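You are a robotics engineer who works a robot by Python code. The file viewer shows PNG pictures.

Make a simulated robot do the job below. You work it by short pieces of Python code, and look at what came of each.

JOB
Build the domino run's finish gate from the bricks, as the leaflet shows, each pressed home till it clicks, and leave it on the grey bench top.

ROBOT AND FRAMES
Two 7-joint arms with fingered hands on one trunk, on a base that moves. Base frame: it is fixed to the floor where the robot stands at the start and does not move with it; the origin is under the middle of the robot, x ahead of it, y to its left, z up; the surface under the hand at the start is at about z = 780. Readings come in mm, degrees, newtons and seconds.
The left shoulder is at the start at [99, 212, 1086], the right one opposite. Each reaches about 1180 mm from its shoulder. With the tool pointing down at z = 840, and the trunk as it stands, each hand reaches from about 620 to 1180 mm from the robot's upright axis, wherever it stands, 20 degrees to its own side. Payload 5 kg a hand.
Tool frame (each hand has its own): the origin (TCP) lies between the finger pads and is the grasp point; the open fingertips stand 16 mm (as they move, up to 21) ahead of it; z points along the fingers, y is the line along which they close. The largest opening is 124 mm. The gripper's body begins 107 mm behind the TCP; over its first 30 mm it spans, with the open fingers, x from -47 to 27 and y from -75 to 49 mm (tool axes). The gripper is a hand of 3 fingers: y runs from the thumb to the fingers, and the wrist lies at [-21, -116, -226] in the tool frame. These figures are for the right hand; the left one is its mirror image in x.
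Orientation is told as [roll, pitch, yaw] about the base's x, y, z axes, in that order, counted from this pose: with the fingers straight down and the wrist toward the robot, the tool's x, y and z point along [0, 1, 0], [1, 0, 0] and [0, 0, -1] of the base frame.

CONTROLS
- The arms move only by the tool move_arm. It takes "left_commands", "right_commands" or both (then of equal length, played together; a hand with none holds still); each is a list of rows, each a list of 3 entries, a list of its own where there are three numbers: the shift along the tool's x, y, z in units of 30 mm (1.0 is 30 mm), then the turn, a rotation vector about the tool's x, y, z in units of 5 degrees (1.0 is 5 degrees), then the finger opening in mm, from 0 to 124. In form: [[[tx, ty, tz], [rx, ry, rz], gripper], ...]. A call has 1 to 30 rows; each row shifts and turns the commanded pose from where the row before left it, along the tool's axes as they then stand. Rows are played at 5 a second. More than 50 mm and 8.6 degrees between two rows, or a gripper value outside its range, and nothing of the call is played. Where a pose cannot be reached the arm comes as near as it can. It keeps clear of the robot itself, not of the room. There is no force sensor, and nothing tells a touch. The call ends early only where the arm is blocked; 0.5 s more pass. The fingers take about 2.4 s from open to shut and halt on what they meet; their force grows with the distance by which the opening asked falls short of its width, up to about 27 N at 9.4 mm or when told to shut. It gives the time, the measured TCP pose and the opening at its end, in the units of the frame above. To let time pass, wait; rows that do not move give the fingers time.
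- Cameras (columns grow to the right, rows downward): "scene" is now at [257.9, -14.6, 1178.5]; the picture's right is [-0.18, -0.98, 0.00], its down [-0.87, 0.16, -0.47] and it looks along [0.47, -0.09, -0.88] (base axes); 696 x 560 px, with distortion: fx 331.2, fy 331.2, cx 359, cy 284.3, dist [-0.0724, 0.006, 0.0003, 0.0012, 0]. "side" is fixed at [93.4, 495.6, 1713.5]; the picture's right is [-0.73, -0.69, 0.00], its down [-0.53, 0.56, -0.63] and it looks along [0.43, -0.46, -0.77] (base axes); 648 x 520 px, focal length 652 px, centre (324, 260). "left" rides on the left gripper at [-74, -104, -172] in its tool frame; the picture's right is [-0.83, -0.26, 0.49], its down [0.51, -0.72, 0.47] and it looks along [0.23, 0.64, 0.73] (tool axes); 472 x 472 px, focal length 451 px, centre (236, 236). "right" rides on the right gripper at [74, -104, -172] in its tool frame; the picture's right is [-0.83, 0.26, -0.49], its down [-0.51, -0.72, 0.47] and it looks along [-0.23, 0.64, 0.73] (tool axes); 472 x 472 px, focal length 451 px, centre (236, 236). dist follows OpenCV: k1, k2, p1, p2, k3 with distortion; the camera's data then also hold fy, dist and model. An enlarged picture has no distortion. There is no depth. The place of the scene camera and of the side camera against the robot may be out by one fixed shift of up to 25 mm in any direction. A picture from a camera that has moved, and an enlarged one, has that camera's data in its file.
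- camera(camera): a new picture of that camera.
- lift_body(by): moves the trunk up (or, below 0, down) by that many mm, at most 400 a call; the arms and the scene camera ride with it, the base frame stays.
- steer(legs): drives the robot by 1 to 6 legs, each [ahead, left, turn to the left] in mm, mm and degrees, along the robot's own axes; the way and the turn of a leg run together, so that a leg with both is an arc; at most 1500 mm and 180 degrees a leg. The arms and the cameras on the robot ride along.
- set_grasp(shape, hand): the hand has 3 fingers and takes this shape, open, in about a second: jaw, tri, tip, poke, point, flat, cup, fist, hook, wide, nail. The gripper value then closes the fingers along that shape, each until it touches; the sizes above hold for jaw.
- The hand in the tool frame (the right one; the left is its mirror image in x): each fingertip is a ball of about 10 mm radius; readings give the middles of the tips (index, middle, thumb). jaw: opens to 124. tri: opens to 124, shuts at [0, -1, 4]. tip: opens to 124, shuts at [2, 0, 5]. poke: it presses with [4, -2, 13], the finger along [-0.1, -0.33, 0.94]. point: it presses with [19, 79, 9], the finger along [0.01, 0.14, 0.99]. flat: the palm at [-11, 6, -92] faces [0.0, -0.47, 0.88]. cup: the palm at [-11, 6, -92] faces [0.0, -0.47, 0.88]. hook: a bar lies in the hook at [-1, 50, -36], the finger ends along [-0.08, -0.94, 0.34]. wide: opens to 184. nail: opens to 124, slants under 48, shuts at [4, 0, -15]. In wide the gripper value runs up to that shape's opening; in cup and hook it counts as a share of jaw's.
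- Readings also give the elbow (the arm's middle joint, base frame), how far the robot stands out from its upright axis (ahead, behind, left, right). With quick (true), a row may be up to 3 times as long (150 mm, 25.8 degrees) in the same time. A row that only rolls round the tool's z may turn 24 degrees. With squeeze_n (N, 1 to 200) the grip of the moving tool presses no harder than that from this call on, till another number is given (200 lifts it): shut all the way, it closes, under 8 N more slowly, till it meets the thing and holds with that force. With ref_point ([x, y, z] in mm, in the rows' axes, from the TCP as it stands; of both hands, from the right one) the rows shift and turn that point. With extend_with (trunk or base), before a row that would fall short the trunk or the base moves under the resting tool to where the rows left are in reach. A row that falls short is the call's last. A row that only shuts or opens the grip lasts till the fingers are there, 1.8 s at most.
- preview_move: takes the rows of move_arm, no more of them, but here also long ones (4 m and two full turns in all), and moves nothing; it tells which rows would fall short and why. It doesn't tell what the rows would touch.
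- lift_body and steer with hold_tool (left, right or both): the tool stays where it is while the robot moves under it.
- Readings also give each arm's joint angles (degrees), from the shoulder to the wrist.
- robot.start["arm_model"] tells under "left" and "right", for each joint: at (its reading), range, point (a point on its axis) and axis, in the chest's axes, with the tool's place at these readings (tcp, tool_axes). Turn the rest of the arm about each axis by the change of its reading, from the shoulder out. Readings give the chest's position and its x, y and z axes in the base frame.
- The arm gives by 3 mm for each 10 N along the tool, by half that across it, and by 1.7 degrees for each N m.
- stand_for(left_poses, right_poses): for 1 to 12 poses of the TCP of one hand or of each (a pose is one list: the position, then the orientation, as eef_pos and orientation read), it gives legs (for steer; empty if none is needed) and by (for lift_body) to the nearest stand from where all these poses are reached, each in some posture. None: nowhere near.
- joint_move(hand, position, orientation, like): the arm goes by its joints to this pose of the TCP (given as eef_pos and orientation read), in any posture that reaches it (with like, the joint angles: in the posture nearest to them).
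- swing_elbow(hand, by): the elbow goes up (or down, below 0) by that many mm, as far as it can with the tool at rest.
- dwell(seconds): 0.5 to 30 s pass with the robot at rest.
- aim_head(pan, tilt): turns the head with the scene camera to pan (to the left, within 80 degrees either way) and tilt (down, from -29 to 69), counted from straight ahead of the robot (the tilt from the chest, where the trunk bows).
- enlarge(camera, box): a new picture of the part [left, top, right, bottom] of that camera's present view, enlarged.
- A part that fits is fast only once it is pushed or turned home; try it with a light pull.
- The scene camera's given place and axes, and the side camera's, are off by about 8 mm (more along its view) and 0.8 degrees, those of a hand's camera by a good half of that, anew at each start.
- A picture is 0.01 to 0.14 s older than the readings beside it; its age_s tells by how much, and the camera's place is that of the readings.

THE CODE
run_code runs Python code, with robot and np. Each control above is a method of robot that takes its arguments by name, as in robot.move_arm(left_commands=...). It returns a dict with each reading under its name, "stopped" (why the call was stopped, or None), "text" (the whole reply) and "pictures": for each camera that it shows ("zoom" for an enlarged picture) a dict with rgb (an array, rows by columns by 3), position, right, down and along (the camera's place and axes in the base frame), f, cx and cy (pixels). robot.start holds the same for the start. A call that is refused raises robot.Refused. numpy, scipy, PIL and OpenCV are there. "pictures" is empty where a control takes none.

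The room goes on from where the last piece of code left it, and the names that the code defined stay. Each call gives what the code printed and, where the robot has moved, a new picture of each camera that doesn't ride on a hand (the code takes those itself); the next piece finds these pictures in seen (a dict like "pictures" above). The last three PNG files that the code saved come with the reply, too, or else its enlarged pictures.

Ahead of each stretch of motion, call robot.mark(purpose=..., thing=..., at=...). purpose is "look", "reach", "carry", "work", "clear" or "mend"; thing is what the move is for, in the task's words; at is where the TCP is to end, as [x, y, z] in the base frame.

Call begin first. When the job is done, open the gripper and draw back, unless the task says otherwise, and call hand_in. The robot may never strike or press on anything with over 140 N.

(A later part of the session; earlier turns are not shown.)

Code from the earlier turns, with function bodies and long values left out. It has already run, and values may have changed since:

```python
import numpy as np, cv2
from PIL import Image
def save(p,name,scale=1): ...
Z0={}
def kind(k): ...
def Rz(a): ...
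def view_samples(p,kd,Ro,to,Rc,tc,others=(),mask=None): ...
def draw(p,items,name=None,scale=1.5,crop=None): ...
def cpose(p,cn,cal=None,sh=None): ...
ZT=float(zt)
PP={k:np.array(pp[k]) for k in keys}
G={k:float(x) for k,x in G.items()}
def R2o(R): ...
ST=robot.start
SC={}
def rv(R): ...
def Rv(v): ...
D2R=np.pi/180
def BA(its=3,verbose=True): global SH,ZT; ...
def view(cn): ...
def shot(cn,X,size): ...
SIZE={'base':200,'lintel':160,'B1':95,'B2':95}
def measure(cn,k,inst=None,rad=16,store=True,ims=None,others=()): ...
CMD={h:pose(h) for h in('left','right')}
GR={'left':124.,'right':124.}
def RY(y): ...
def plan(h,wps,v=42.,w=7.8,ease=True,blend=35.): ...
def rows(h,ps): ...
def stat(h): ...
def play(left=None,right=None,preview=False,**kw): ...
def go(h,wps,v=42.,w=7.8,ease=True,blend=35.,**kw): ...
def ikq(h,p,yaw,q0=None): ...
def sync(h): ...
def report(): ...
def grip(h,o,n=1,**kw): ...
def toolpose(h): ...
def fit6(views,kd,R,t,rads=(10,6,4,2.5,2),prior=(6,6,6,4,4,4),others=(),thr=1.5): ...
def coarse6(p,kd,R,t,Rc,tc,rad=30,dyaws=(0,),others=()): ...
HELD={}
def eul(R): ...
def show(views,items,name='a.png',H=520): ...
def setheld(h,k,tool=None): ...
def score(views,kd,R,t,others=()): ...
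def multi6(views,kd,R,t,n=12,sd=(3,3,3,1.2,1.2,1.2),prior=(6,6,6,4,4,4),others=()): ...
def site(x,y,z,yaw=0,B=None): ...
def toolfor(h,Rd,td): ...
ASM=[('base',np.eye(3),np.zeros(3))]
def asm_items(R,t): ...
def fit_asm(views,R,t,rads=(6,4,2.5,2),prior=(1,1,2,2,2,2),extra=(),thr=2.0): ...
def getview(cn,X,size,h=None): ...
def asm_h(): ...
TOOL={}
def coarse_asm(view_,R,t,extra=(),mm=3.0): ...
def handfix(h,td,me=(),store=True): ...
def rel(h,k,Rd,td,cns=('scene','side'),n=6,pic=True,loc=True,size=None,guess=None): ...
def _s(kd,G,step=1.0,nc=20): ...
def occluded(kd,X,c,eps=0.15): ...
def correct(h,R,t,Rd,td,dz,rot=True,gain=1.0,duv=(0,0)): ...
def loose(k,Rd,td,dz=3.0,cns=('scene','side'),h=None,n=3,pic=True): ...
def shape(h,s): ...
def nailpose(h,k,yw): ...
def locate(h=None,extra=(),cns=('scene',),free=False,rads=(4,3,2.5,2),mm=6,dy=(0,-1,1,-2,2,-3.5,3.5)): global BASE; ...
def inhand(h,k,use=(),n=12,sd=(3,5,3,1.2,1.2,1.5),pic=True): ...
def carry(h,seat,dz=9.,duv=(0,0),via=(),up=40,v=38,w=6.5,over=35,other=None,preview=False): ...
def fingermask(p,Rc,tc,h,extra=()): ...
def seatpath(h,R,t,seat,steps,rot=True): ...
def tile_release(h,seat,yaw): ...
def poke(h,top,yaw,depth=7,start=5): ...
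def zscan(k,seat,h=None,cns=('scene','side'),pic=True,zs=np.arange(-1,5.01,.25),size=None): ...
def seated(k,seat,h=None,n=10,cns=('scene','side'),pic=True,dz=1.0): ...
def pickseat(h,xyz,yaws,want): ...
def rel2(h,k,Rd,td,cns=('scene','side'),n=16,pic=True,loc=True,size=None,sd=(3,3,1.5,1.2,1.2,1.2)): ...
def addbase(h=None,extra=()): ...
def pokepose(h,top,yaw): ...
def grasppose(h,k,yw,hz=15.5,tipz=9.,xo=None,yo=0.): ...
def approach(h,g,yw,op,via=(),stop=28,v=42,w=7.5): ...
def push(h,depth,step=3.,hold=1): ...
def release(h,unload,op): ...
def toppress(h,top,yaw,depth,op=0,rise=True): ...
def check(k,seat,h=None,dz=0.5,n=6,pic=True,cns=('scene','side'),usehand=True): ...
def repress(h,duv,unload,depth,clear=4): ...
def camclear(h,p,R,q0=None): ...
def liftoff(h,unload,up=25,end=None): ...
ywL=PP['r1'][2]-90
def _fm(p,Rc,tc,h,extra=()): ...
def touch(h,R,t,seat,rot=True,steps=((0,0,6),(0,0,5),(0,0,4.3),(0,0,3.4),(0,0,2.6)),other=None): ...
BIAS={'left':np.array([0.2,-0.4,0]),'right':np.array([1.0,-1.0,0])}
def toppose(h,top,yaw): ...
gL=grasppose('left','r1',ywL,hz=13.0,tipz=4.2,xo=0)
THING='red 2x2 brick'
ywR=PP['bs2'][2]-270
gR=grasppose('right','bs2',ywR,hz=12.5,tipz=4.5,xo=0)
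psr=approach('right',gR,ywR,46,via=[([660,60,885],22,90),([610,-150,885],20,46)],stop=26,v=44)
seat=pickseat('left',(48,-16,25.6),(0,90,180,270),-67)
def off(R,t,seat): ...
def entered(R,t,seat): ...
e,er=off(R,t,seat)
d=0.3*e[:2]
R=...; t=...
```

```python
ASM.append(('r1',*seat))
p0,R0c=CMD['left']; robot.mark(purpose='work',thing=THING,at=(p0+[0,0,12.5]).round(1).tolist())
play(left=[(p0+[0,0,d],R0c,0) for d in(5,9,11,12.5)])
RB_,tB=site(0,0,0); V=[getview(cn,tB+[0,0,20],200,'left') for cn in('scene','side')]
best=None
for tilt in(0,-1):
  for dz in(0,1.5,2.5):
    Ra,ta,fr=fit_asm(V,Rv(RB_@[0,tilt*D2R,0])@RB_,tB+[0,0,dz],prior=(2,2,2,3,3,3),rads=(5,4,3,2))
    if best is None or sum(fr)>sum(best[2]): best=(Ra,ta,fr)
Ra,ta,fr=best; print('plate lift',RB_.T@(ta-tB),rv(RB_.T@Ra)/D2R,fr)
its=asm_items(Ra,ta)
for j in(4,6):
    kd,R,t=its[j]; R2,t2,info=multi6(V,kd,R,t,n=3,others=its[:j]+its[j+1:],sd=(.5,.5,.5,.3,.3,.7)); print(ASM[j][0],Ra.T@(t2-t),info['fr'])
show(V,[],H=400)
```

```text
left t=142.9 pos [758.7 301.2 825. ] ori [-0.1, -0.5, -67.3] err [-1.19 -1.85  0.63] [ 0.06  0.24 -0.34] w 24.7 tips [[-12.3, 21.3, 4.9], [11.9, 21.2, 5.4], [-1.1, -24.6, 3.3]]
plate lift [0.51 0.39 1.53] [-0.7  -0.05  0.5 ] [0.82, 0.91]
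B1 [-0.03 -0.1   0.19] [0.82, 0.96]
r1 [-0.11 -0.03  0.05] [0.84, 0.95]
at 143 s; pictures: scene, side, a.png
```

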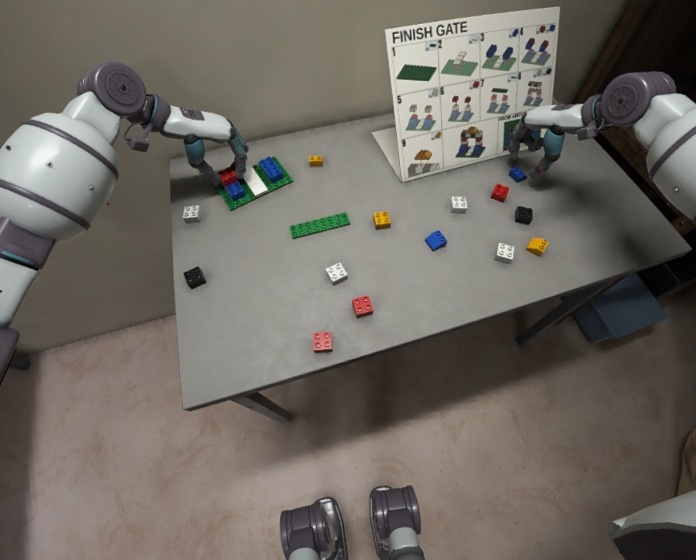

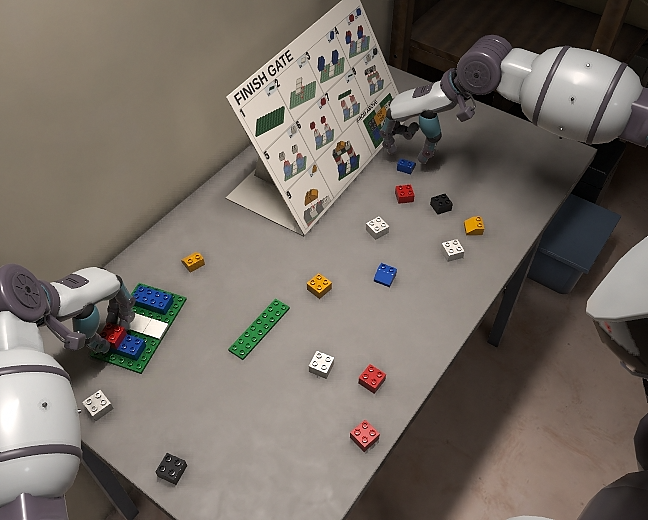

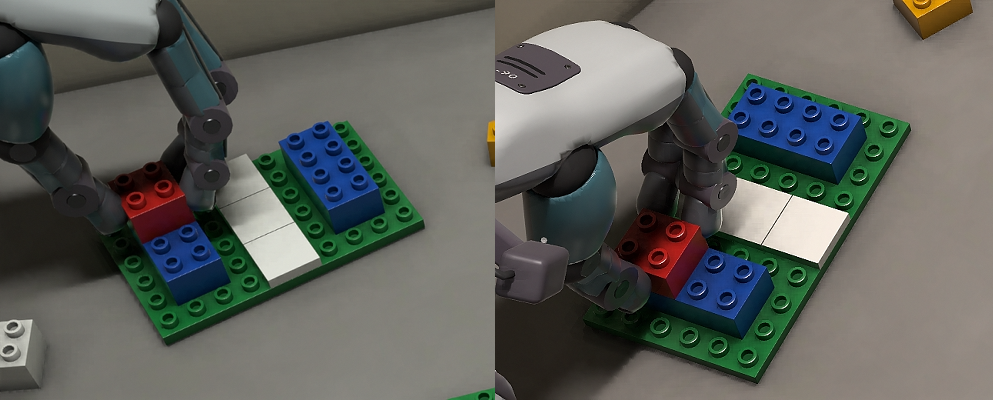

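```python
def fetch(h,k,yw,op=46,hz=13.0,xo=0,yo=0,via=(),up=38,v=42,w=7.5,stop=0,pre=()):
    g=grasppose(h,k,yw,hz=hz,tipz=4.2,xo=xo,yo=yo)-BIAS[h]*0.7; p0=CMD[h][0]
    wps=([(p0+[0,0,up],None,None)] if up else [])+list(via)+[(g+[0,0,70],yw,op),(g+[0,0,34],yw,op)]
    ps=plan(h,wps,v=v,w=w,blend=22)+[(g+[0,0,d],RY(yw),op) for d in(24,14,6,1.5,0) if d>=stop]
    return ps,g
def take(h,k,**kw):
    tp=(CMD[h][0]+BIAS[h],CMD[h][1]); setheld(h,k,tp); grip(h,0,**kw)
    return inhand(h,k,n=5,sd=(1,1,1,1,1,1),pic=False)
p0,R0c=CMD['left']; robot.mark(purpose='clear',thing=THING,at=(p0+[0,0,35]).round(1).tolist())
play(left=[(p0-[0,0,3.2],R0c,0),(p0-[0,0,3.2],R0c,44)])
ps,g=fetch('left','r2',PP['r2'][2]-90)
robot.mark(purpose='reach',thing=THING,at=g.round(1).tolist()); print(len(ps))
play(left=ps)
locate(); e,er=check('r1',seat,dz=0,n=3,pic=False)
take('left','r2'); save(view('left'),'a.png')
```

```text
left t=144.3 pos [759.6 300.7 820.7] ori [-0.1, -0.6, -67.3] err [-0.29 -2.35 -0.47] [-0.04  0.2  -0.34] w 43.8 tips [[-11.2, 32.3, 4.9], [11.4, 31.6, 5.7], [-1.0, -32.9, 3.8]]
19
left t=148.4 pos [404.8  61.2 797.5] ori [-0.5, 0.3, -84.4] err [-0.44  0.4   1.9 ] [ 0.25  0.53 -0.38] w 45.8 tips [[-12.4, 32.6, 4.7], [11.9, 33.5, 5.1], [0.1, -34.4, 2.9]]
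base [763.33 252.44 113.42] moved [-0.74  0.45  0.49] fr [0.75]
base [763.34 252.56 113.43] moved [0.02 0.12 0.01] fr [0.75]
SEAT r1 off [-0.14  0.2   0.34] rot [-0.13 -0.01  0.06] fr [0.89, 0.95]
left t=149.8 pos [405.   61.3 797.8] ori [-0.5, 0.3, -84.4] err [-0.24  0.5   2.2 ] [ 0.25  0.53 -0.38] w 26.2 tips [[-11.4, 21.1, 4.4], [11.5, 20.9, 4.7], [1.2, -24.3, 2.9]]
held r2 [405.83  62.19 776.4 ] [ 0.74 -0.29  6.89] in tool [ 1.06 -0.17 18.31] {'sd': array([0.27, 0.17, 0.14, 0.13, 0.19, 0.3 ]), 'fr': [0.8], 's': array([4.8])}
at 150 s; pictures: scene, side, a.png
```

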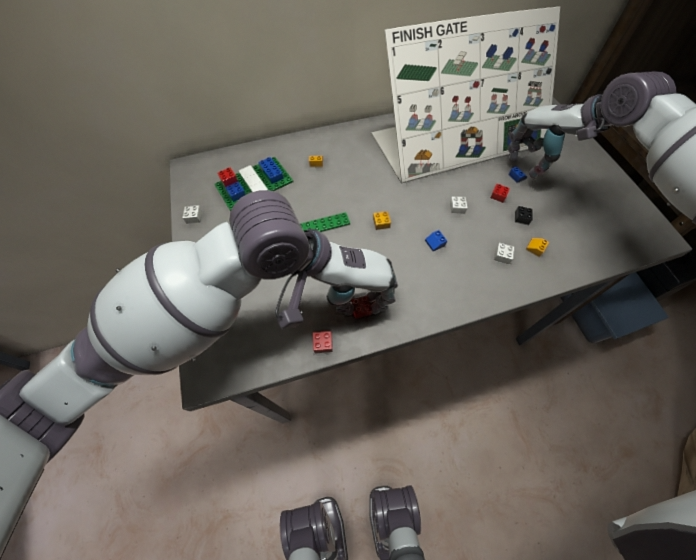

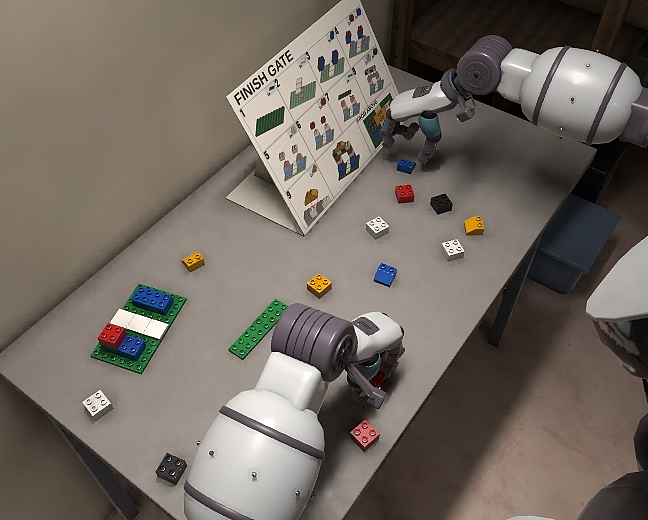

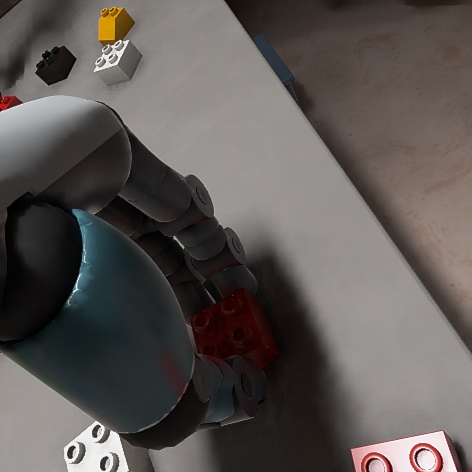

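```python
def setdown(h,k,seat,R,t,depth=14,rot=True,relf=None,steps=None):
    relf=relf or rel
    e,er=off(R,t,seat); d=np.clip(0.25*e[:2],-.25,.25)
    touch(h,R,t,seat,rot=rot,steps=steps or [(*d,z) for z in(6,5,4.3,3.4,2.6)])
    R,t=relf(h,k,*seat,n=4)
    if entered(R,t,seat):
        push(h,depth,step=3.5)
        R,t=relf(h,k,*seat,n=8)
    else: print('NOT ENTERED')
    return R,t
seat=pickseat('left',(-48,-16,25.6),(0,90,180,270),-67)
carry('left',seat,dz=7.5,up=50,over=25,v=40)
R,t=rel('left','r2',*seat,n=5,pic=False)
if np.hypot(*off(R,t,seat)[0][:2])<3: R,t=setdown('left','r2',seat,R,t)
```

```text
to [796.31 214.51 829.81] [ -0.57  -0.41 -67.81] 18 rows
left t=153.8 pos [797.  213.2 830.6] ori [-0.9, -0.1, -68.1] err [ 0.69 -1.31  0.79] [ 0.17  0.42 -0.29] w 24.2 tips [[-11.4, 21.1, 4.4], [13.3, 20.8, 5.3], [1.2, -24.3, 2.9]]
base [763.29 252.44 113.4 ] moved [-0.05 -0.11 -0.03] fr [0.84]
handcam fr [0.87] tool [795.56 213.72 829.13] [ -0.78  -0.08 -68.13] vs cmd [-0.75 -0.79 -0.68] [ 0.23  0.32 -0.32] corr [0.34 1.47 0.3 ]
OFF (u,v,z) [-0.3   0.92  6.98] rot [-0.04 -0.5  -0.25] in tool [ 1.09 -0.11 18.14] fr [0.82, 0.89, 0.79] sd [0.07 0.08 0.1 ]
left t=154.9 pos [795.5 213.  825.7] ori [-0.7, -0.7, -67.7] err [-1.3  -2.13  0.27] [ 0.16  0.17 -0.14] w 24.3 tips [[-11.4, 21.1, 4.4], [13.3, 20.8, 5.3], [1.2, -24.3, 2.9]]
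base [763.32 252.45 113.4 ] moved [ 0.03  0.01 -0.  ] fr [0.85]
handcam fr [0.88] tool [796.7  213.74 826.17] [ -0.7   -0.74 -67.65] vs cmd [-0.1  -1.39  0.74] [ 0.12  0.16 -0.08] corr [1.54 0.51 1.65]
OFF (u,v,z) [-0.95 -0.37  4.12] rot [ 0.04  0.17 -0.69] in tool [ 1.33 -0.08 18.04] fr [0.74, 0.85, 0.89] sd [0.07 0.09 0.1 ]
NOT ENTERED
at 155 s; pictures: scene, side, a.png
```

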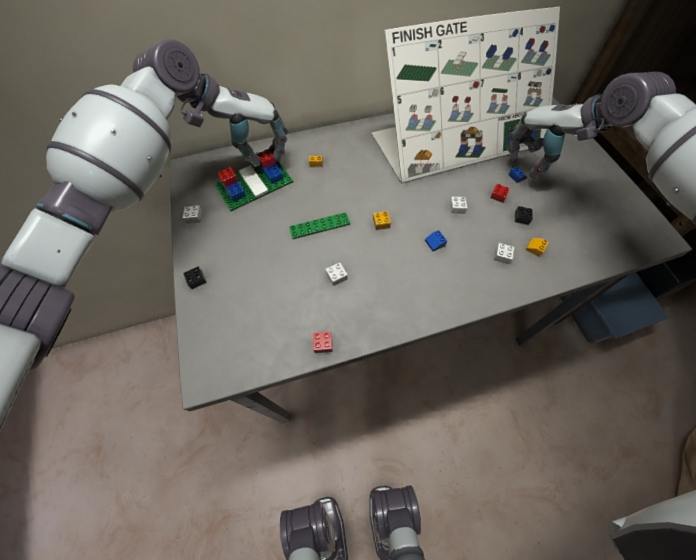

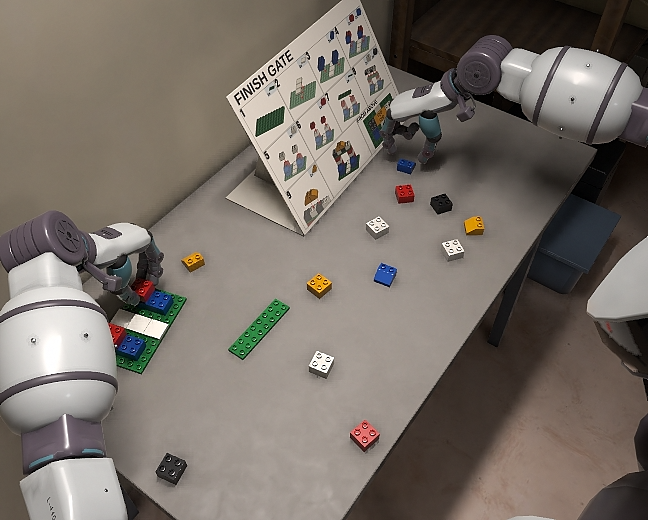

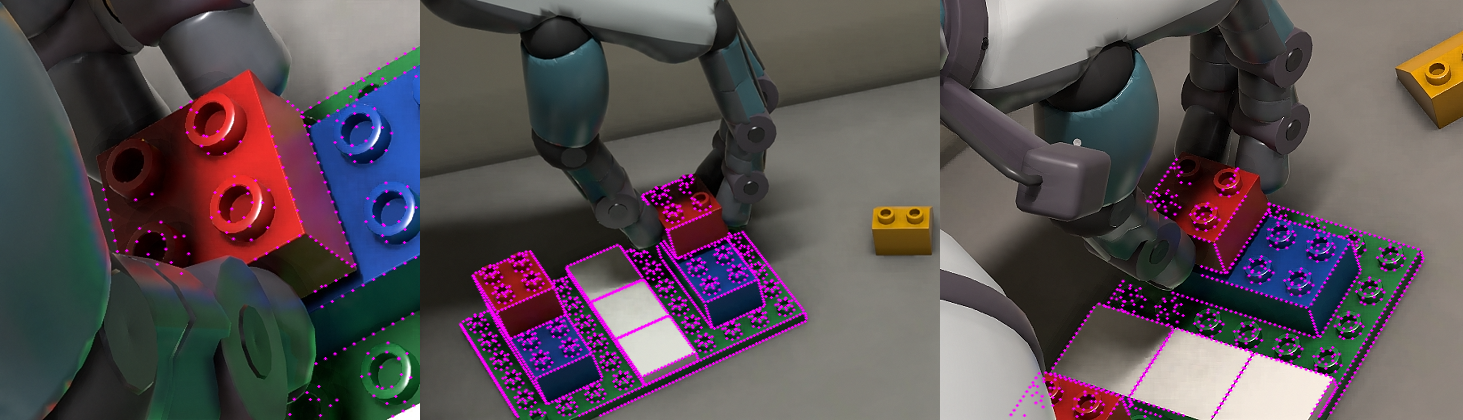

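```python
def slide(h,R,t,seat,rot='yaw'):
    # from a light touch on the stud tops: the command already stands ~1.4 mm lower
    e,er=off(R,t,seat); z=e[2]
    ps=seatpath(h,R,t,seat,[(0,0,z+0.9),(0,0,z+0.6),(0,0,z),(0,0,z-0.3)],rot=rot)
    robot.mark(purpose='carry',thing=THING,at=ps[-1][0].round(1).tolist()); play(**{h:ps})
def finish(h,k,seat,R,t,depth=14,relf=None,tries=2):
    relf=relf or rel
    for i in range(tries):
        if entered(R,t,seat): break
        slide(h,R,t,seat); R,t=relf(h,k,*seat,n=4)
    if entered(R,t,seat):
        push(h,depth,step=3.5); R,t=relf(h,k,*seat,n=8)
    else: print('NOT ENTERED')
    return R,t
R,t=finish('left','r2',seat,R,t,tries=1)
```

```text
left t=156.0 pos [795.4 215.  827.1] ori [-0.6, -0.8, -67.2] err [-0.69 -0.84  1.97] [ 0.11  0.04 -0.32] w 24.3 tips [[-11.4, 21.1, 4.4], [13.3, 20.8, 5.3], [1.2, -24.3, 2.9]]
base [763.22 253.16 113.27] moved [-0.1   0.71 -0.13] fr [0.84]
handcam fr [0.86] tool [795.85 215.05 825.38] [ -0.6   -0.82 -67.13] vs cmd [-0.24 -0.79  0.26] [ 0.09  0.03 -0.25] corr [-0.65  1.4   0.66]
OFF (u,v,z) [-0.07 -0.13  3.27] rot [ 0.03  0.29 -0.03] in tool [ 1.4  -0.09 18.11] fr [0.8, 0.87, 0.89] sd [0.07 0.08 0.1 ]
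left t=157.4 pos [795.8 213.  822.8] ori [-0.6, -1.0, -66.8] err [-0.29 -2.84 11.67] [-0.08 -0.03  0.08] w 24.1 tips [[-11.4, 21.1, 4.4], [13.3, 20.8, 5.3], [1.0, -24.6, 2.5]]
base [763.15 253.23 113.26] moved [-0.07  0.08 -0.01] fr [0.84]
handcam fr [0.83] tool [795.63 214.83 821.18] [ -0.46  -0.84 -66.91] vs cmd [-0.46 -1.01 10.06] [ 0.12 -0.1  -0.03] corr [-1.46  1.37  0.47]
OFF (u,v,z) [-0.11 -0.08  0.17] rot [-0.18  0.16 -0.22] in tool [ 1.55 -0.25 17.  ] fr [0.79, 0.87, 0.93] sd [0.07 0.08 0.11]
at 157 s; pictures: scene, side, a.png
```

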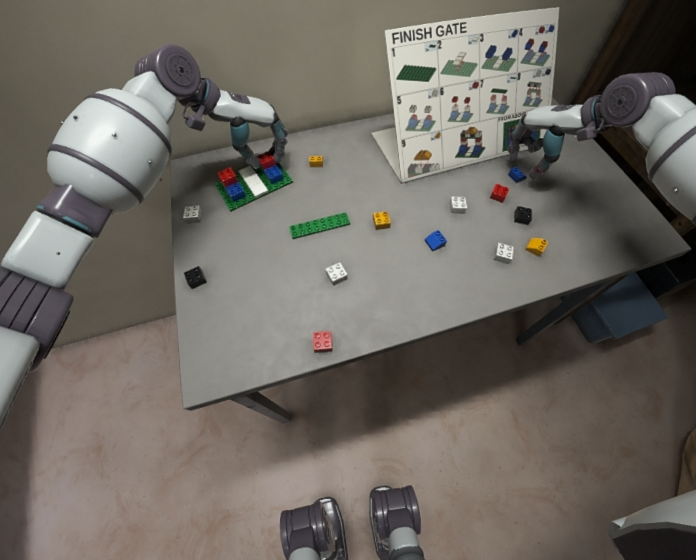

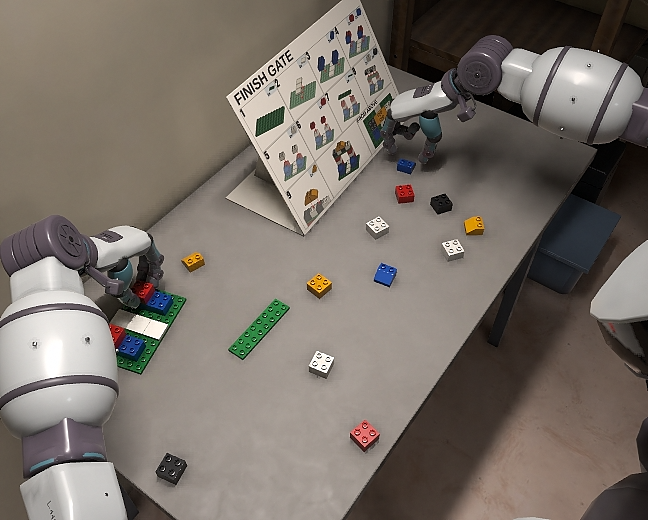

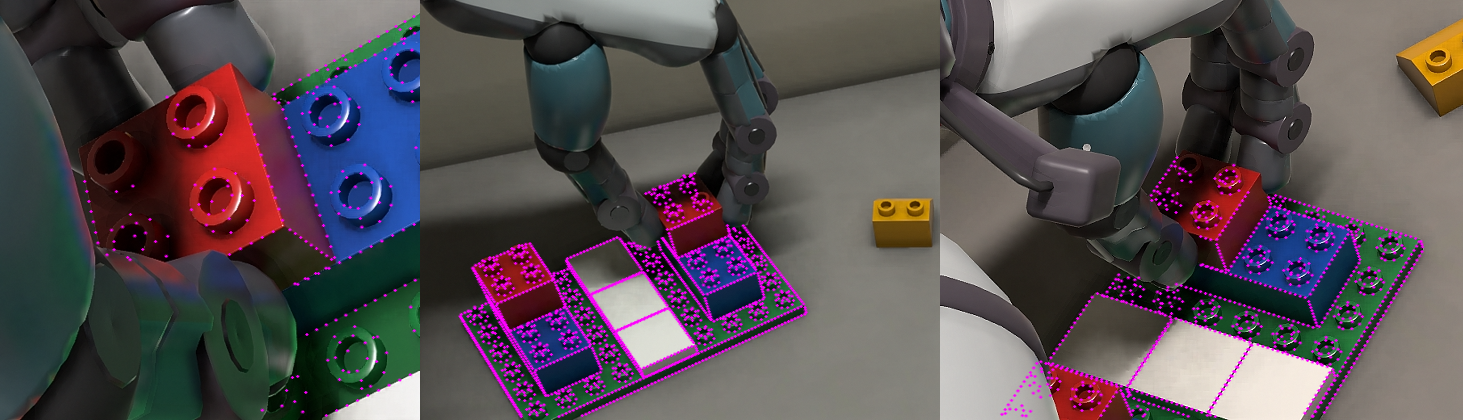

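```python
def letgo(h,op=44,up=40,unload=None):
    p0,R0c=CMD[h]; unload=unload if unload is not None else max(0,TOOL[h][0][2]-p0[2]-0.3); n=max(1,int(np.ceil(unload/6)))
    robot.mark(purpose='clear',thing=THING,at=(p0+[0,0,unload+up]).round(1).tolist())
    ps=[(p0+[0,0,unload*(i+1)/n],R0c,GR[h]) for i in range(n)]+[(p0+[0,0,unload],R0c,op)]
    if up: ps+=[(p0+[0,0,unload+d],R0c,op) for d in(up*.2,up*.6,up)]
    play(**{h:ps})
letgo('left')
e,er=check('r2',seat,'left',dz=0.1)
```

```text
left t=160.0 pos [794.7 212.9 861.8] ori [-0.8, -0.7, -67.1] err [-1.39 -2.94  0.92] [ 0.12  0.27 -0.23] w 45.4 tips [[-12.4, 31.7, 5.0], [12.0, 31.7, 5.0], [0.3, -33.7, 2.8]]
base [762.85 253.11 113.12] moved [-0.3  -0.12 -0.14] fr [0.85]
handcam fr [0.86] tool [795.28 214.27 860.64] [ -0.79  -0.59 -67.05] vs cmd [-0.8  -1.57 -0.25] [ 0.22  0.3  -0.18] corr [-0.96  2.16  1.11]
SEAT r2 off [-0.06 -0.06  0.07] rot [ 0.01 -0.02 -0.07] fr [0.9, 0.93, 0.84]
at 160 s; pictures: scene, side, a.png
```

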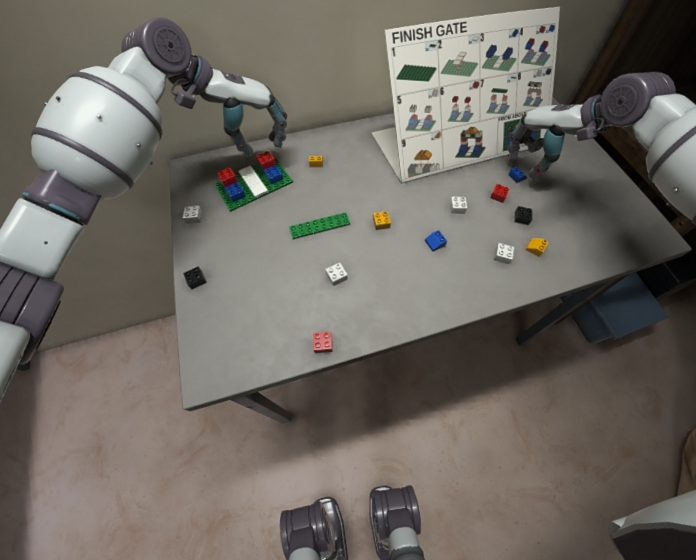

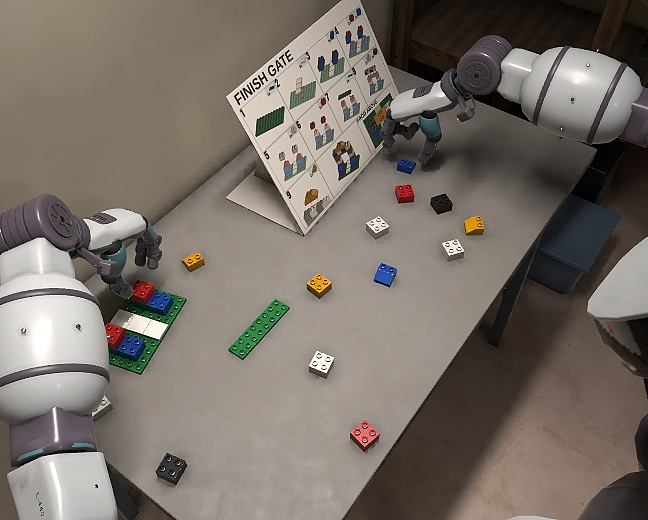

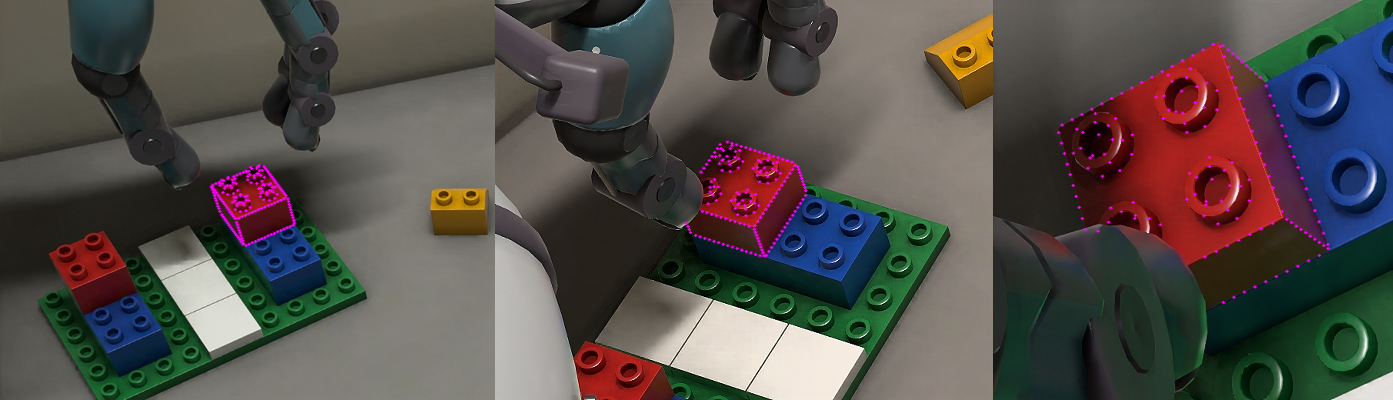

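```python
ASM.append(('r2',*seat)); BIAS['left']=np.array([-0.2,-0.8,0])
THING='blue slope'
robot.mark(purpose='reach',thing=THING,at=[*PP['bs1'][:2].round(1),795])
shape('left','tip')
yw=PP['bs1'][2]-270
ps,g=fetch('left','bs1',yw,hz=12.6,up=0,via=[([660,90,875],-105,46)])
print(len(ps),play(left=ps,preview=True))
```

```text
21 every row is in reach
left fingertips at the last pose, as now bent (base frame): [[455.0, -135.0, 794.0], [531.0, -130.0, 850.0], [593.0, -97.0, 794.0]]
at 161 s; pictures: scene, side
```

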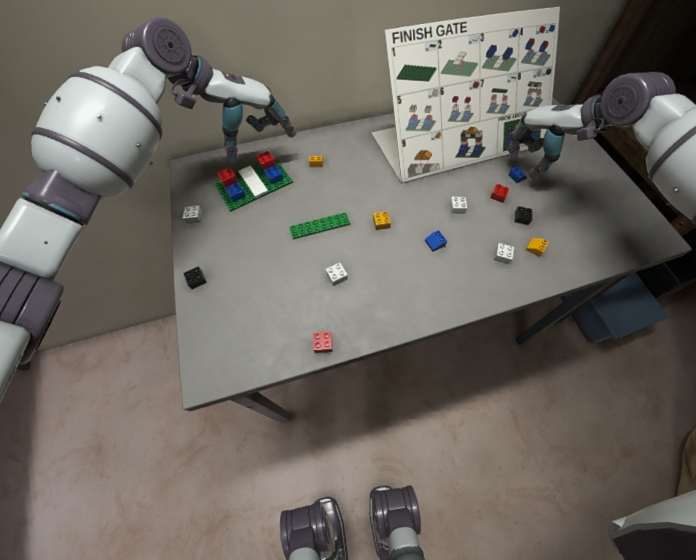

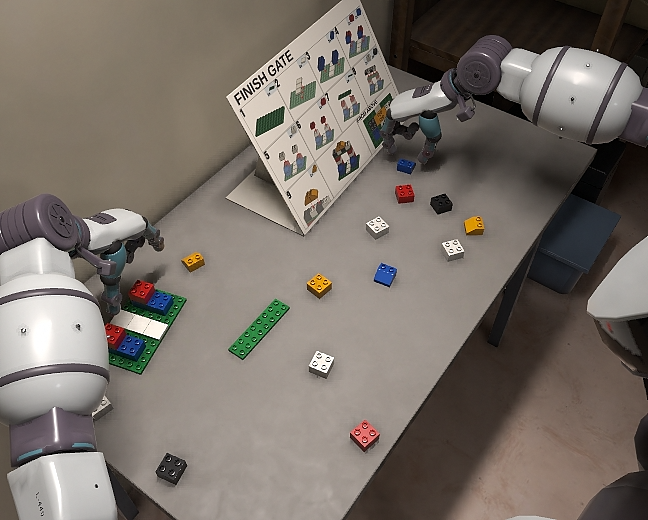

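```python
robot.mark(purpose='reach',thing=THING,at=g.round(1).tolist())
play(left=ps); print(ST['left_joint angles'])
tp,tR=toolpose('left'); print(tp-CMD['left'][0])
measure('left','bs1',rad=40,store=False)
save(view('left'),'a.png'); save(shot('scene',g,90),'b.png')
```

```text
left t=165.5 pos [ 524.1 -116.9  796.5] ori [0.0, -0.2, -163.9] err [-1.13 -1.29  1.3 ] [-0.06  0.19 -0.21] w 46.9 tips [[-1.6, 33.1, 5.1], [13.4, -4.3, -55.5], [0.2, -33.9, 4.0]]
[97.9, -4.4, -86.7, 63.9, 106.9, -89.8, -97.0]
[-0.28 -2.93  0.81]
left bs1 score 4.4 d [-2.8  -4.62  0.41] dz 0.0 e 0.38 fr 0.74
at 166 s; pictures: scene, side, a.png, b.png
```

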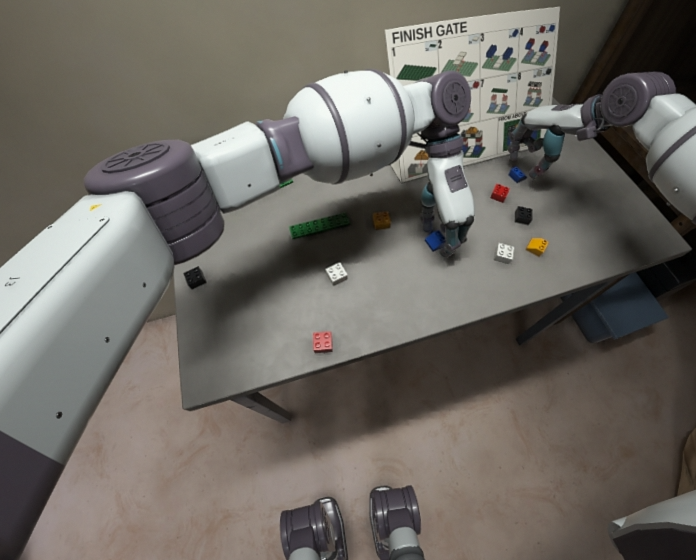

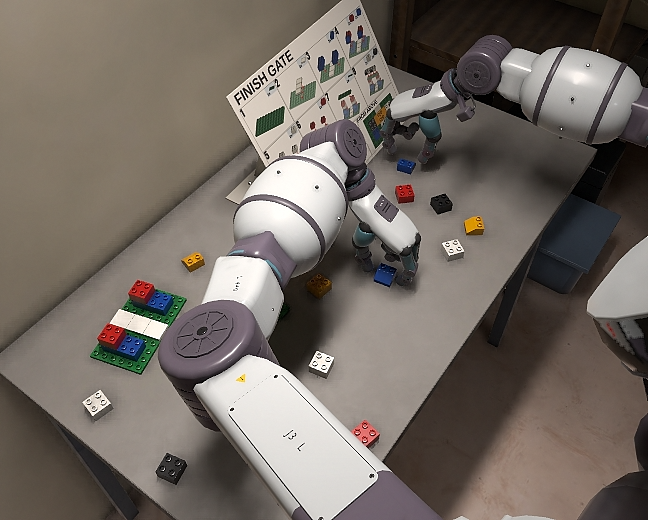

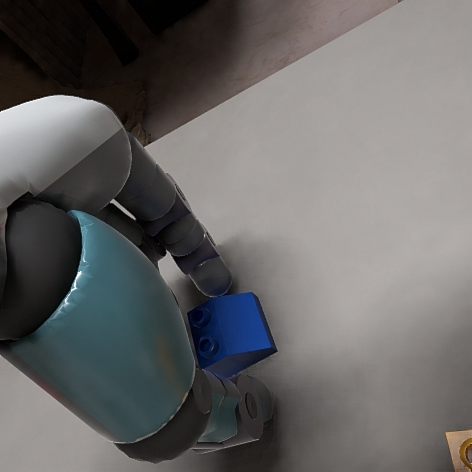

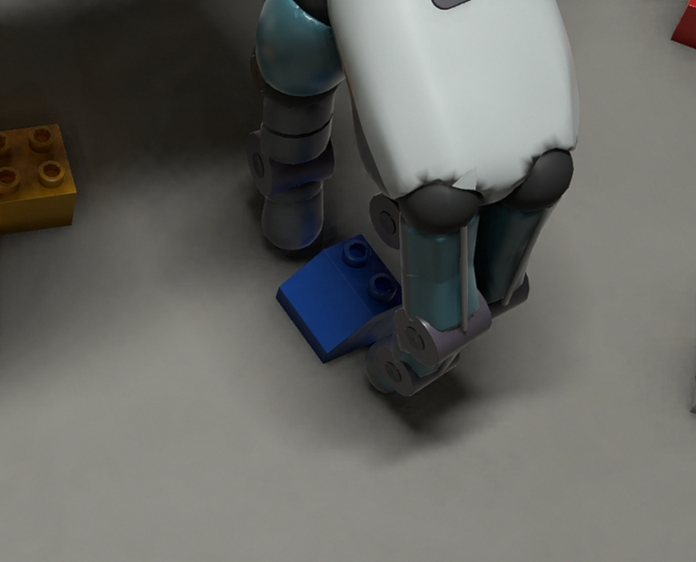

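```python
measure('left','bs1',rad=40); measure('left','o',rad=60); measure('right','bs2',rad=40); measure('right','r4',rad=40); measure('scene','bs1')
old=PP['bs1'].copy(); BA(its=4); print(PP['bs1']-old)
report()
print(CMD['left'][0],PP['bs1'])
```

```text
left bs1 score 4.4 d [-2.81 -4.62  0.43] dz 0.1 e 0.37 fr 0.75
right bs2 score 5.8 d [ 1.3   0.68 -0.23] dz -0.7 e 0.25 fr 0.72
right r4 score 8.0 d [ 1.22  0.87 -0.05] dz -0.3 e 0.48 fr 0.97
scene bs1 score 6.4 d [ 0.17 -0.04  0.13] dz -2.7 e 0.37 fr 0.88
scene [-0.48  0.34 -0.21  6.24 -5.29 -5.05] [0.03 0.04 0.07 3.45 3.46 3.45]
side [-0.1  -0.08  0.28 -3.49  6.26  2.39] [0.03 0.05 0.06 3.46 3.46 3.45]
left [ 0.24 -0.23 -0.2   2.86  0.74  1.63] [0.08 0.08 0.08 1.05 1.03 1.41]
right [-0.1   0.2  -0.43 -2.14  5.23 -8.84] [0.08 0.08 0.08 1.09 1.14 1.44]
SH [ 12.29 -15.47  10.17] ZT 778.51 [1.83] chi med 1.1 bad []
[-1.57 -0.83  0.13]
('right', 0) vision [ 604.34 -278.25 1036.02] [-0.2   0.08 -0.01] cam-v [-0.44  0.69 -0.15] eef-v [-1.74  0.75  0.28] fk-v [-1.64  2.25 -1.07]
('left', 0) vision [ 723.57  397.21 1065.51] [-0.04  0.07  0.  ] cam-v [ 0.32 -0.69  0.29] eef-v [-0.17  0.19  1.19] fk-v [-0.84  0.96  0.46]
('right', 11.3) vision [ 590.79 -471.75 1030.01] [-0.07 -0.12 -1.77] cam-v [ 0.47  1.31 -0.14] eef-v [-1.69  1.35  1.19] fk-v [-0.64  1.7   0.45]
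('left', 18.3) vision [671.43  11.11 825.57] [  0.32   0.21 -62.84] cam-v [-0.97  0.53  0.12] eef-v [-0.13  1.09  2.23] fk-v [-0.54 -1.    2.15]
('left', 19.6) vision [671.15   6.8  773.84] [ -0.08  -0.39 -62.77] cam-v [ 0.2   0.27 -0.28] eef-v [-1.45 -0.4   0.36] fk-v [-0.02  0.63  1.35]
('right', 61.9) vision [ 696.39 -526.28  790.46] [-0.11 -0.18 -1.7 ] cam-v [-0.1  -0.79 -0.26] eef-v [-0.79  0.68  1.54] fk-v [-1.33  1.02  1.3 ]
('right', 78.6) vision [736.67 234.77 828.03] [-0.04  0.02 70.16] cam-v [ 0.91 -0.26 -0.01] eef-v [-2.27  0.93  1.37] fk-v [-1.92  0.7   2.06]
('left', 92.2) vision [583.99 242.47 826.93] [ -0.2    0.35 -42.7 ] cam-v [0.18 0.48 0.2 ] eef-v [-0.49 -0.07 -0.33] fk-v [ 0.69 -0.21  0.42]
('right', 92.2) vision [ 534.73 -501.34  827.61] [-0.   -0.02  3.21] cam-v [-0.1  -0.67  0.05] eef-v [-0.33  1.24 -0.41] fk-v [ 0.74  1.41 -0.26]
('left', 121.0) vision [447.09 298.69 821.94] [  0.25   0.15 -42.67] cam-v [-0.62 -0.05 -0.59] eef-v [-0.59  0.11  0.66] fk-v [ 0.22 -0.89  0.79]
('left', 165.5) vision [ 525.9  -117.06  795.46] [  -0.06   -0.12 -163.92] cam-v [-0.95 -1.48  0.55] eef-v [-1.8   0.16  1.04] fk-v [-1.02 -0.32  1.25]
('right', 165.5) vision [ 681.03 -374.67  821.83] [-0.11  0.04 18.97] cam-v [1.09 0.73 0.15] eef-v [-0.73  0.27  0.67] fk-v [-0.26  0.13  0.06]
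[ 525.23 -115.61  795.2 ] [ 523.53 -117.    106.43]
at 166 s; pictures: 683_zoom.png, 684_zoom.png, 685_zoom.png
```

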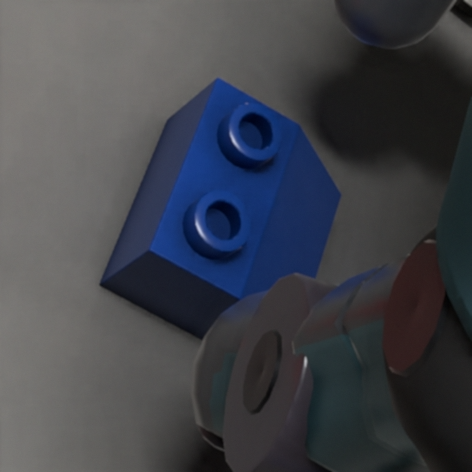

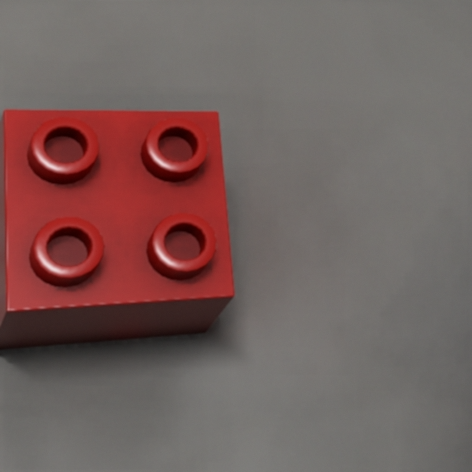

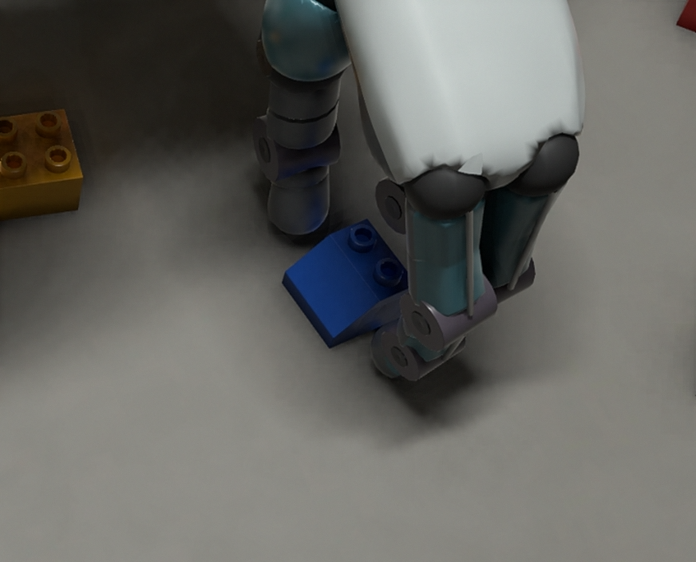

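```python
BIAS={'left':np.array([0.,-1.0,0]),'right':np.array([0.8,-1.5,0])}
take('left','bs1')
locate(cns=('side',))
seat=(Rz(90),np.array([48,16,25.6]))
RB_,tB=site(0,0,0); p1,R1=toolfor('left',RB_@seat[0],tB+RB_@seat[1]); print(R2o(R1))
carry('left',seat,dz=8,duv=(0,3.0),up=45,over=28,v=40,w=7.5)
R,t=rel('left','bs1',*seat,n=10)
```

```text
left t=166.3 pos [ 524.  -116.8  796.7] ori [0.0, -0.2, -163.9] err [-1.23 -1.19  1.5 ] [-0.06  0.19 -0.21] w 35.7 tips [[-1.1, 26.9, 4.5], [13.4, -4.3, -55.5], [-0.3, -26.9, 4.0]]
held bs1 [ 521.37 -119.3   777.39] [  0.61  -2.45 106.01] in tool [-0.05  3.51 18.88] {'sd': array([0.25, 0.26, 0.17, 0.17, 0.16, 0.26]), 'fr': [0.72], 's': array([4.47])}
base [761.63 252.04 113.11] moved [-1.22 -1.07 -0.02] fr [0.93]
[  2.38   0.47 -66.79]
to [723.32 291.52 831.  ] [  2.38   0.47 -66.79] 21 rows
left t=170.8 pos [723.4 290.5 830. ] ori [2.2, 0.5, -67.1] err [ 0.08 -1.02 -1.  ] [-0.05  0.18 -0.3 ] w 25.6 tips [[-2.0, 22.6, 5.1], [13.9, -2.8, -71.5], [-0.2, -23.2, 2.3]]
base [761.46 252.19 113.11] moved [-0.17  0.15  0.  ] fr [0.85]
handcam fr [0.83] tool [724.59 290.7  830.06] [  2.23   0.53 -67.09] vs cmd [ 1.27 -0.82 -0.94] [-0.01  0.16 -0.29] corr [-1.94  0.51  0.21]
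OFF (u,v,z) [0.86 3.42 8.94] rot [ 0.59 -2.35 -2.18] in tool [-1.29  1.19 16.96] fr [0.39, 0.53, 0.59] sd [0.11 0.08 0.12]
at 171 s; pictures: scene, side, a.png
```

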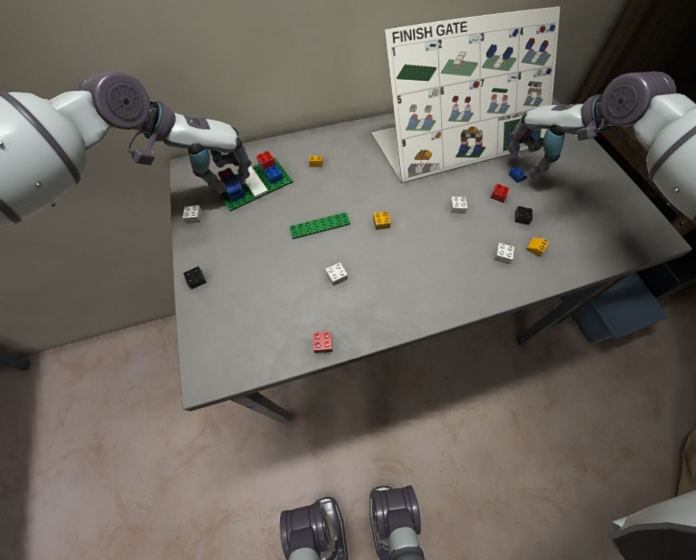

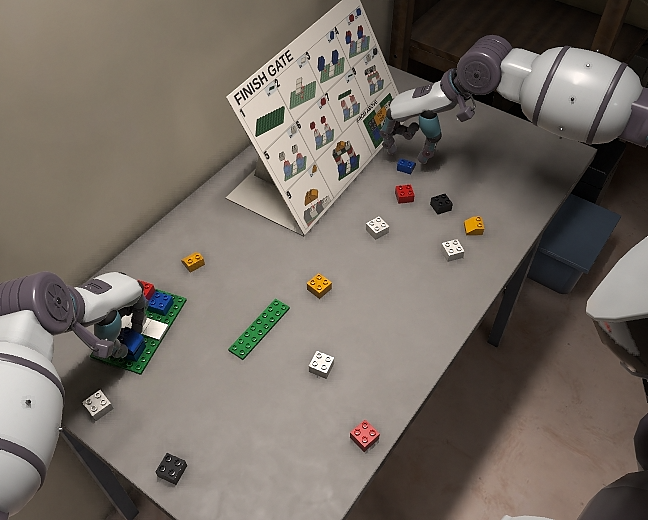

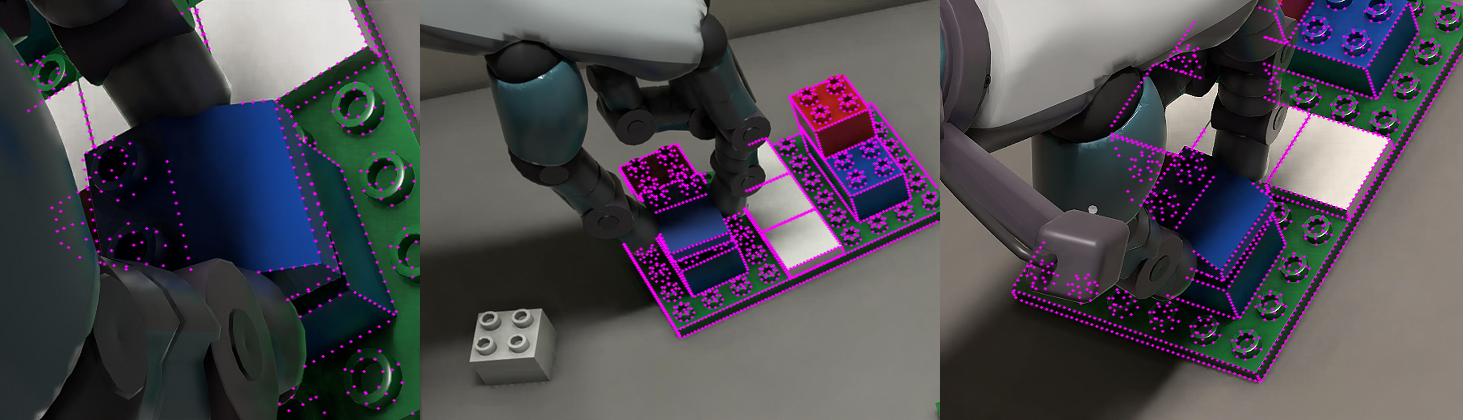

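```python
def refit(h,k,seat,n=30,sd=(4,4,2.5,2,2,2),cns=('scene','side'),hand=True,size=None):
    kd=kind(k); RB_,tB=site(0,0,0); items=asm_items(RB_,tB); V=[]
    tp,tR=toolpose(h); R,t=tR@HELD[h][0],tp+tR@HELD[h][1]; TOOL[h]=(tp,tR); sz=size or SIZE.get(k,65)
    if hand:
        dR,dt,w=handfix(h,seat[1],[(kd,R,t)]); tp,tR=TOOL[h]; R,t=tR@HELD[h][0],tp+tR@HELD[h][1]
        p,Rc,tc=getview(h,t+[0,0,8],sz,h); V.append((p,dR@Rc,dR@tc+dt))
    V+=[getview(cn,t+[0,0,8],sz,h) for cn in cns]
    R,t,info=multi6(V,kd,R,t,n=n,others=items,sd=sd); R,t,info=multi6(V,kd,R,t,n=6,others=items,sd=np.array(sd)/3)
    HELD[h]=(tR.T@R,tR.T@(t-tp)); e,er=off(R,t,seat); print('OFF',e,'rot',er,'in tool',HELD[h][1],info)
    ims=[]
    for p,Rc,tc in V:
        q=dict(p,rgb=(255*(p['rgb']/255.)**.55).astype(np.uint8)); s=380/(p['f']/np.linalg.norm(t-tc)*max(55,sz*.8))
        ims.append(draw(q,[view_samples(p,kd,R,t,Rc,tc,items)[1][::2]],scale=s*1.3,crop=500))
    Image.fromarray(np.hstack(ims)).save('a.png'); return R,t
R,t=refit('left','bs1',seat)
```

```text
handcam fr [0.83] tool [724.58 290.71 830.07] [  2.24   0.53 -67.09] vs cmd [ 1.26 -0.81 -0.93] [-0.01  0.16 -0.3 ] corr [-1.94  0.52  0.22]
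OFF [0.86 3.41 9.14] rot [ 0.3  -1.96 -2.25] in tool [-1.26  1.2  16.77] {'sd': array([0.29, 0.32, 0.18, 0.11, 0.09, 0.12]), 'fr': [0.38, 0.54, 0.62], 's': array([3.6 , 4.91, 4.48])}
at 171 s; pictures: a.png
```

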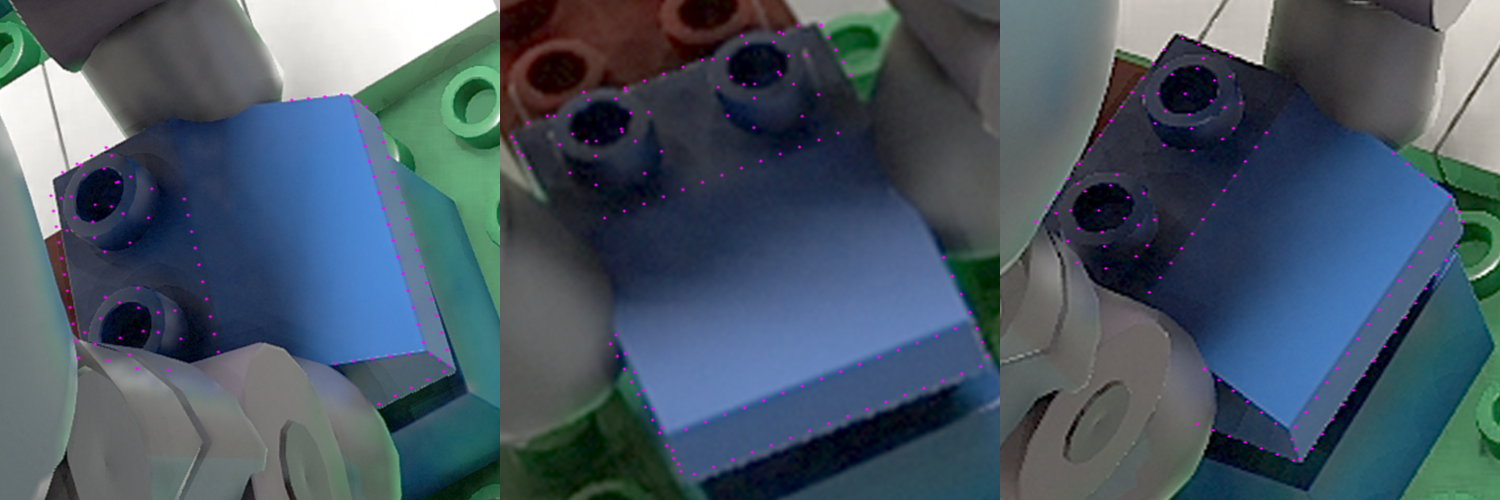

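```python
kd=kind('bs1')
sets=[('bs2',getview('right',np.r_[PP['bs2'][:2],ZT+10],60,'right'))]+[(k,(Z0[k,cn],*cpose(Z0[k,cn],cn))) for k,cn in(('bs1','scene'),('bs1','side'),('os2','scene'),('os2','side'),('bs2','right'))]
for k,v in sets:
    out=[]
    for lip,sx in((4.5,0),(5.5,0),(6.2,0),(7,0),(6.2,-.5),(6.2,.5)):
        G['lip'],G['sx']=lip,sx; SC.pop(kd,None); R_,t_=Rz(PP[k][2]),np.r_[PP[k][:2],ZT]
        R_,t_,s=coarse6(v[0],kd,R_,t_,v[1],v[2],rad=16)
        R_,t_,info=fit6([v],kd,R_,t_,prior=(.1,.1,2,3,3,3),rads=(5,3,2,2)); out.append((lip,sx,info['fr'][0],round(float(score([v],kd,R_,t_)[0]),2)))
    print(k,out)
```

```text
bs2 [(4.5, 0, 0.84, 5.05), (5.5, 0, 0.76, 4.75), (6.2, 0, 0.87, 5.16), (7, 0, 0.85, 5.11), (6.2, -0.5, 0.74, 5.01), (6.2, 0.5, 0.71, 5.01)]
bs1 [(4.5, 0, 0.77, 5.32), (5.5, 0, 0.83, 5.57), (6.2, 0, 0.89, 5.57), (7, 0, 0.93, 5.58), (6.2, -0.5, 0.87, 5.33), (6.2, 0.5, 0.86, 5.45)]
bs1 [(4.5, 0, 0.82, 5.2), (5.5, 0, 0.76, 5.27), (6.2, 0, 0.86, 5.64), (7, 0, 0.88, 5.65), (6.2, -0.5, 0.88, 5.85), (6.2, 0.5, 0.9, 5.85)]
os2 [(4.5, 0, 0.72, 5.44), (5.5, 0, 0.74, 5.57), (6.2, 0, 0.79, 5.56), (7, 0, 0.76, 5.55), (6.2, -0.5, 0.85, 5.63), (6.2, 0.5, 0.78, 5.47)]
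os2 [(4.5, 0, 0.74, 5.39), (5.5, 0, 0.79, 5.52), (6.2, 0, 0.89, 5.53), (7, 0, 0.86, 5.52), (6.2, -0.5, 0.96, 5.6), (6.2, 0.5, 0.9, 5.5)]
bs2 [(4.5, 0, 0.82, 4.67), (5.5, 0, 0.75, 4.52), (6.2, 0, 0.79, 4.62), (7, 0, 0.78, 4.6), (6.2, -0.5, 0.71, 4.53), (6.2, 0.5, 0.71, 4.59)]
at 171 s; pictures: 706_zoom.png
```

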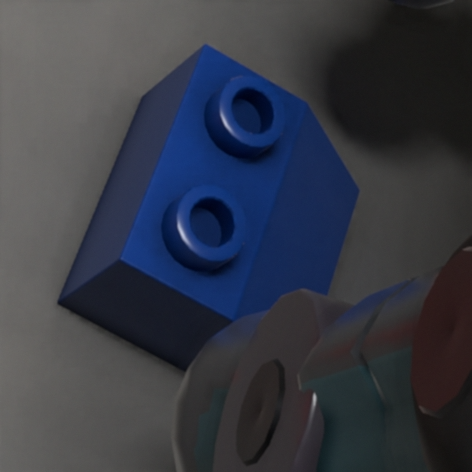

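```python
G['lip'],G['sx']=6.4,-0.1; SC.pop(kd,None)
R,t=refit('left','bs1',seat,n=16,sd=(2,2,1.5,1,1,1))
```

```text
handcam fr [0.84] tool [724.59 290.71 830.07] [  2.24   0.53 -67.09] vs cmd [ 1.26 -0.82 -0.93] [-0.    0.16 -0.3 ] corr [-1.94  0.51  0.22]
OFF [1.07 3.4  8.87] rot [-0.76 -2.36 -2.1 ] in tool [-1.27  0.98 17.04] {'sd': array([0.25, 0.25, 0.15, 0.08, 0.08, 0.11]), 'fr': [0.66, 0.69, 0.27], 's': array([4.72, 5.03, 4.19])}
at 171 s; pictures: a.png
```

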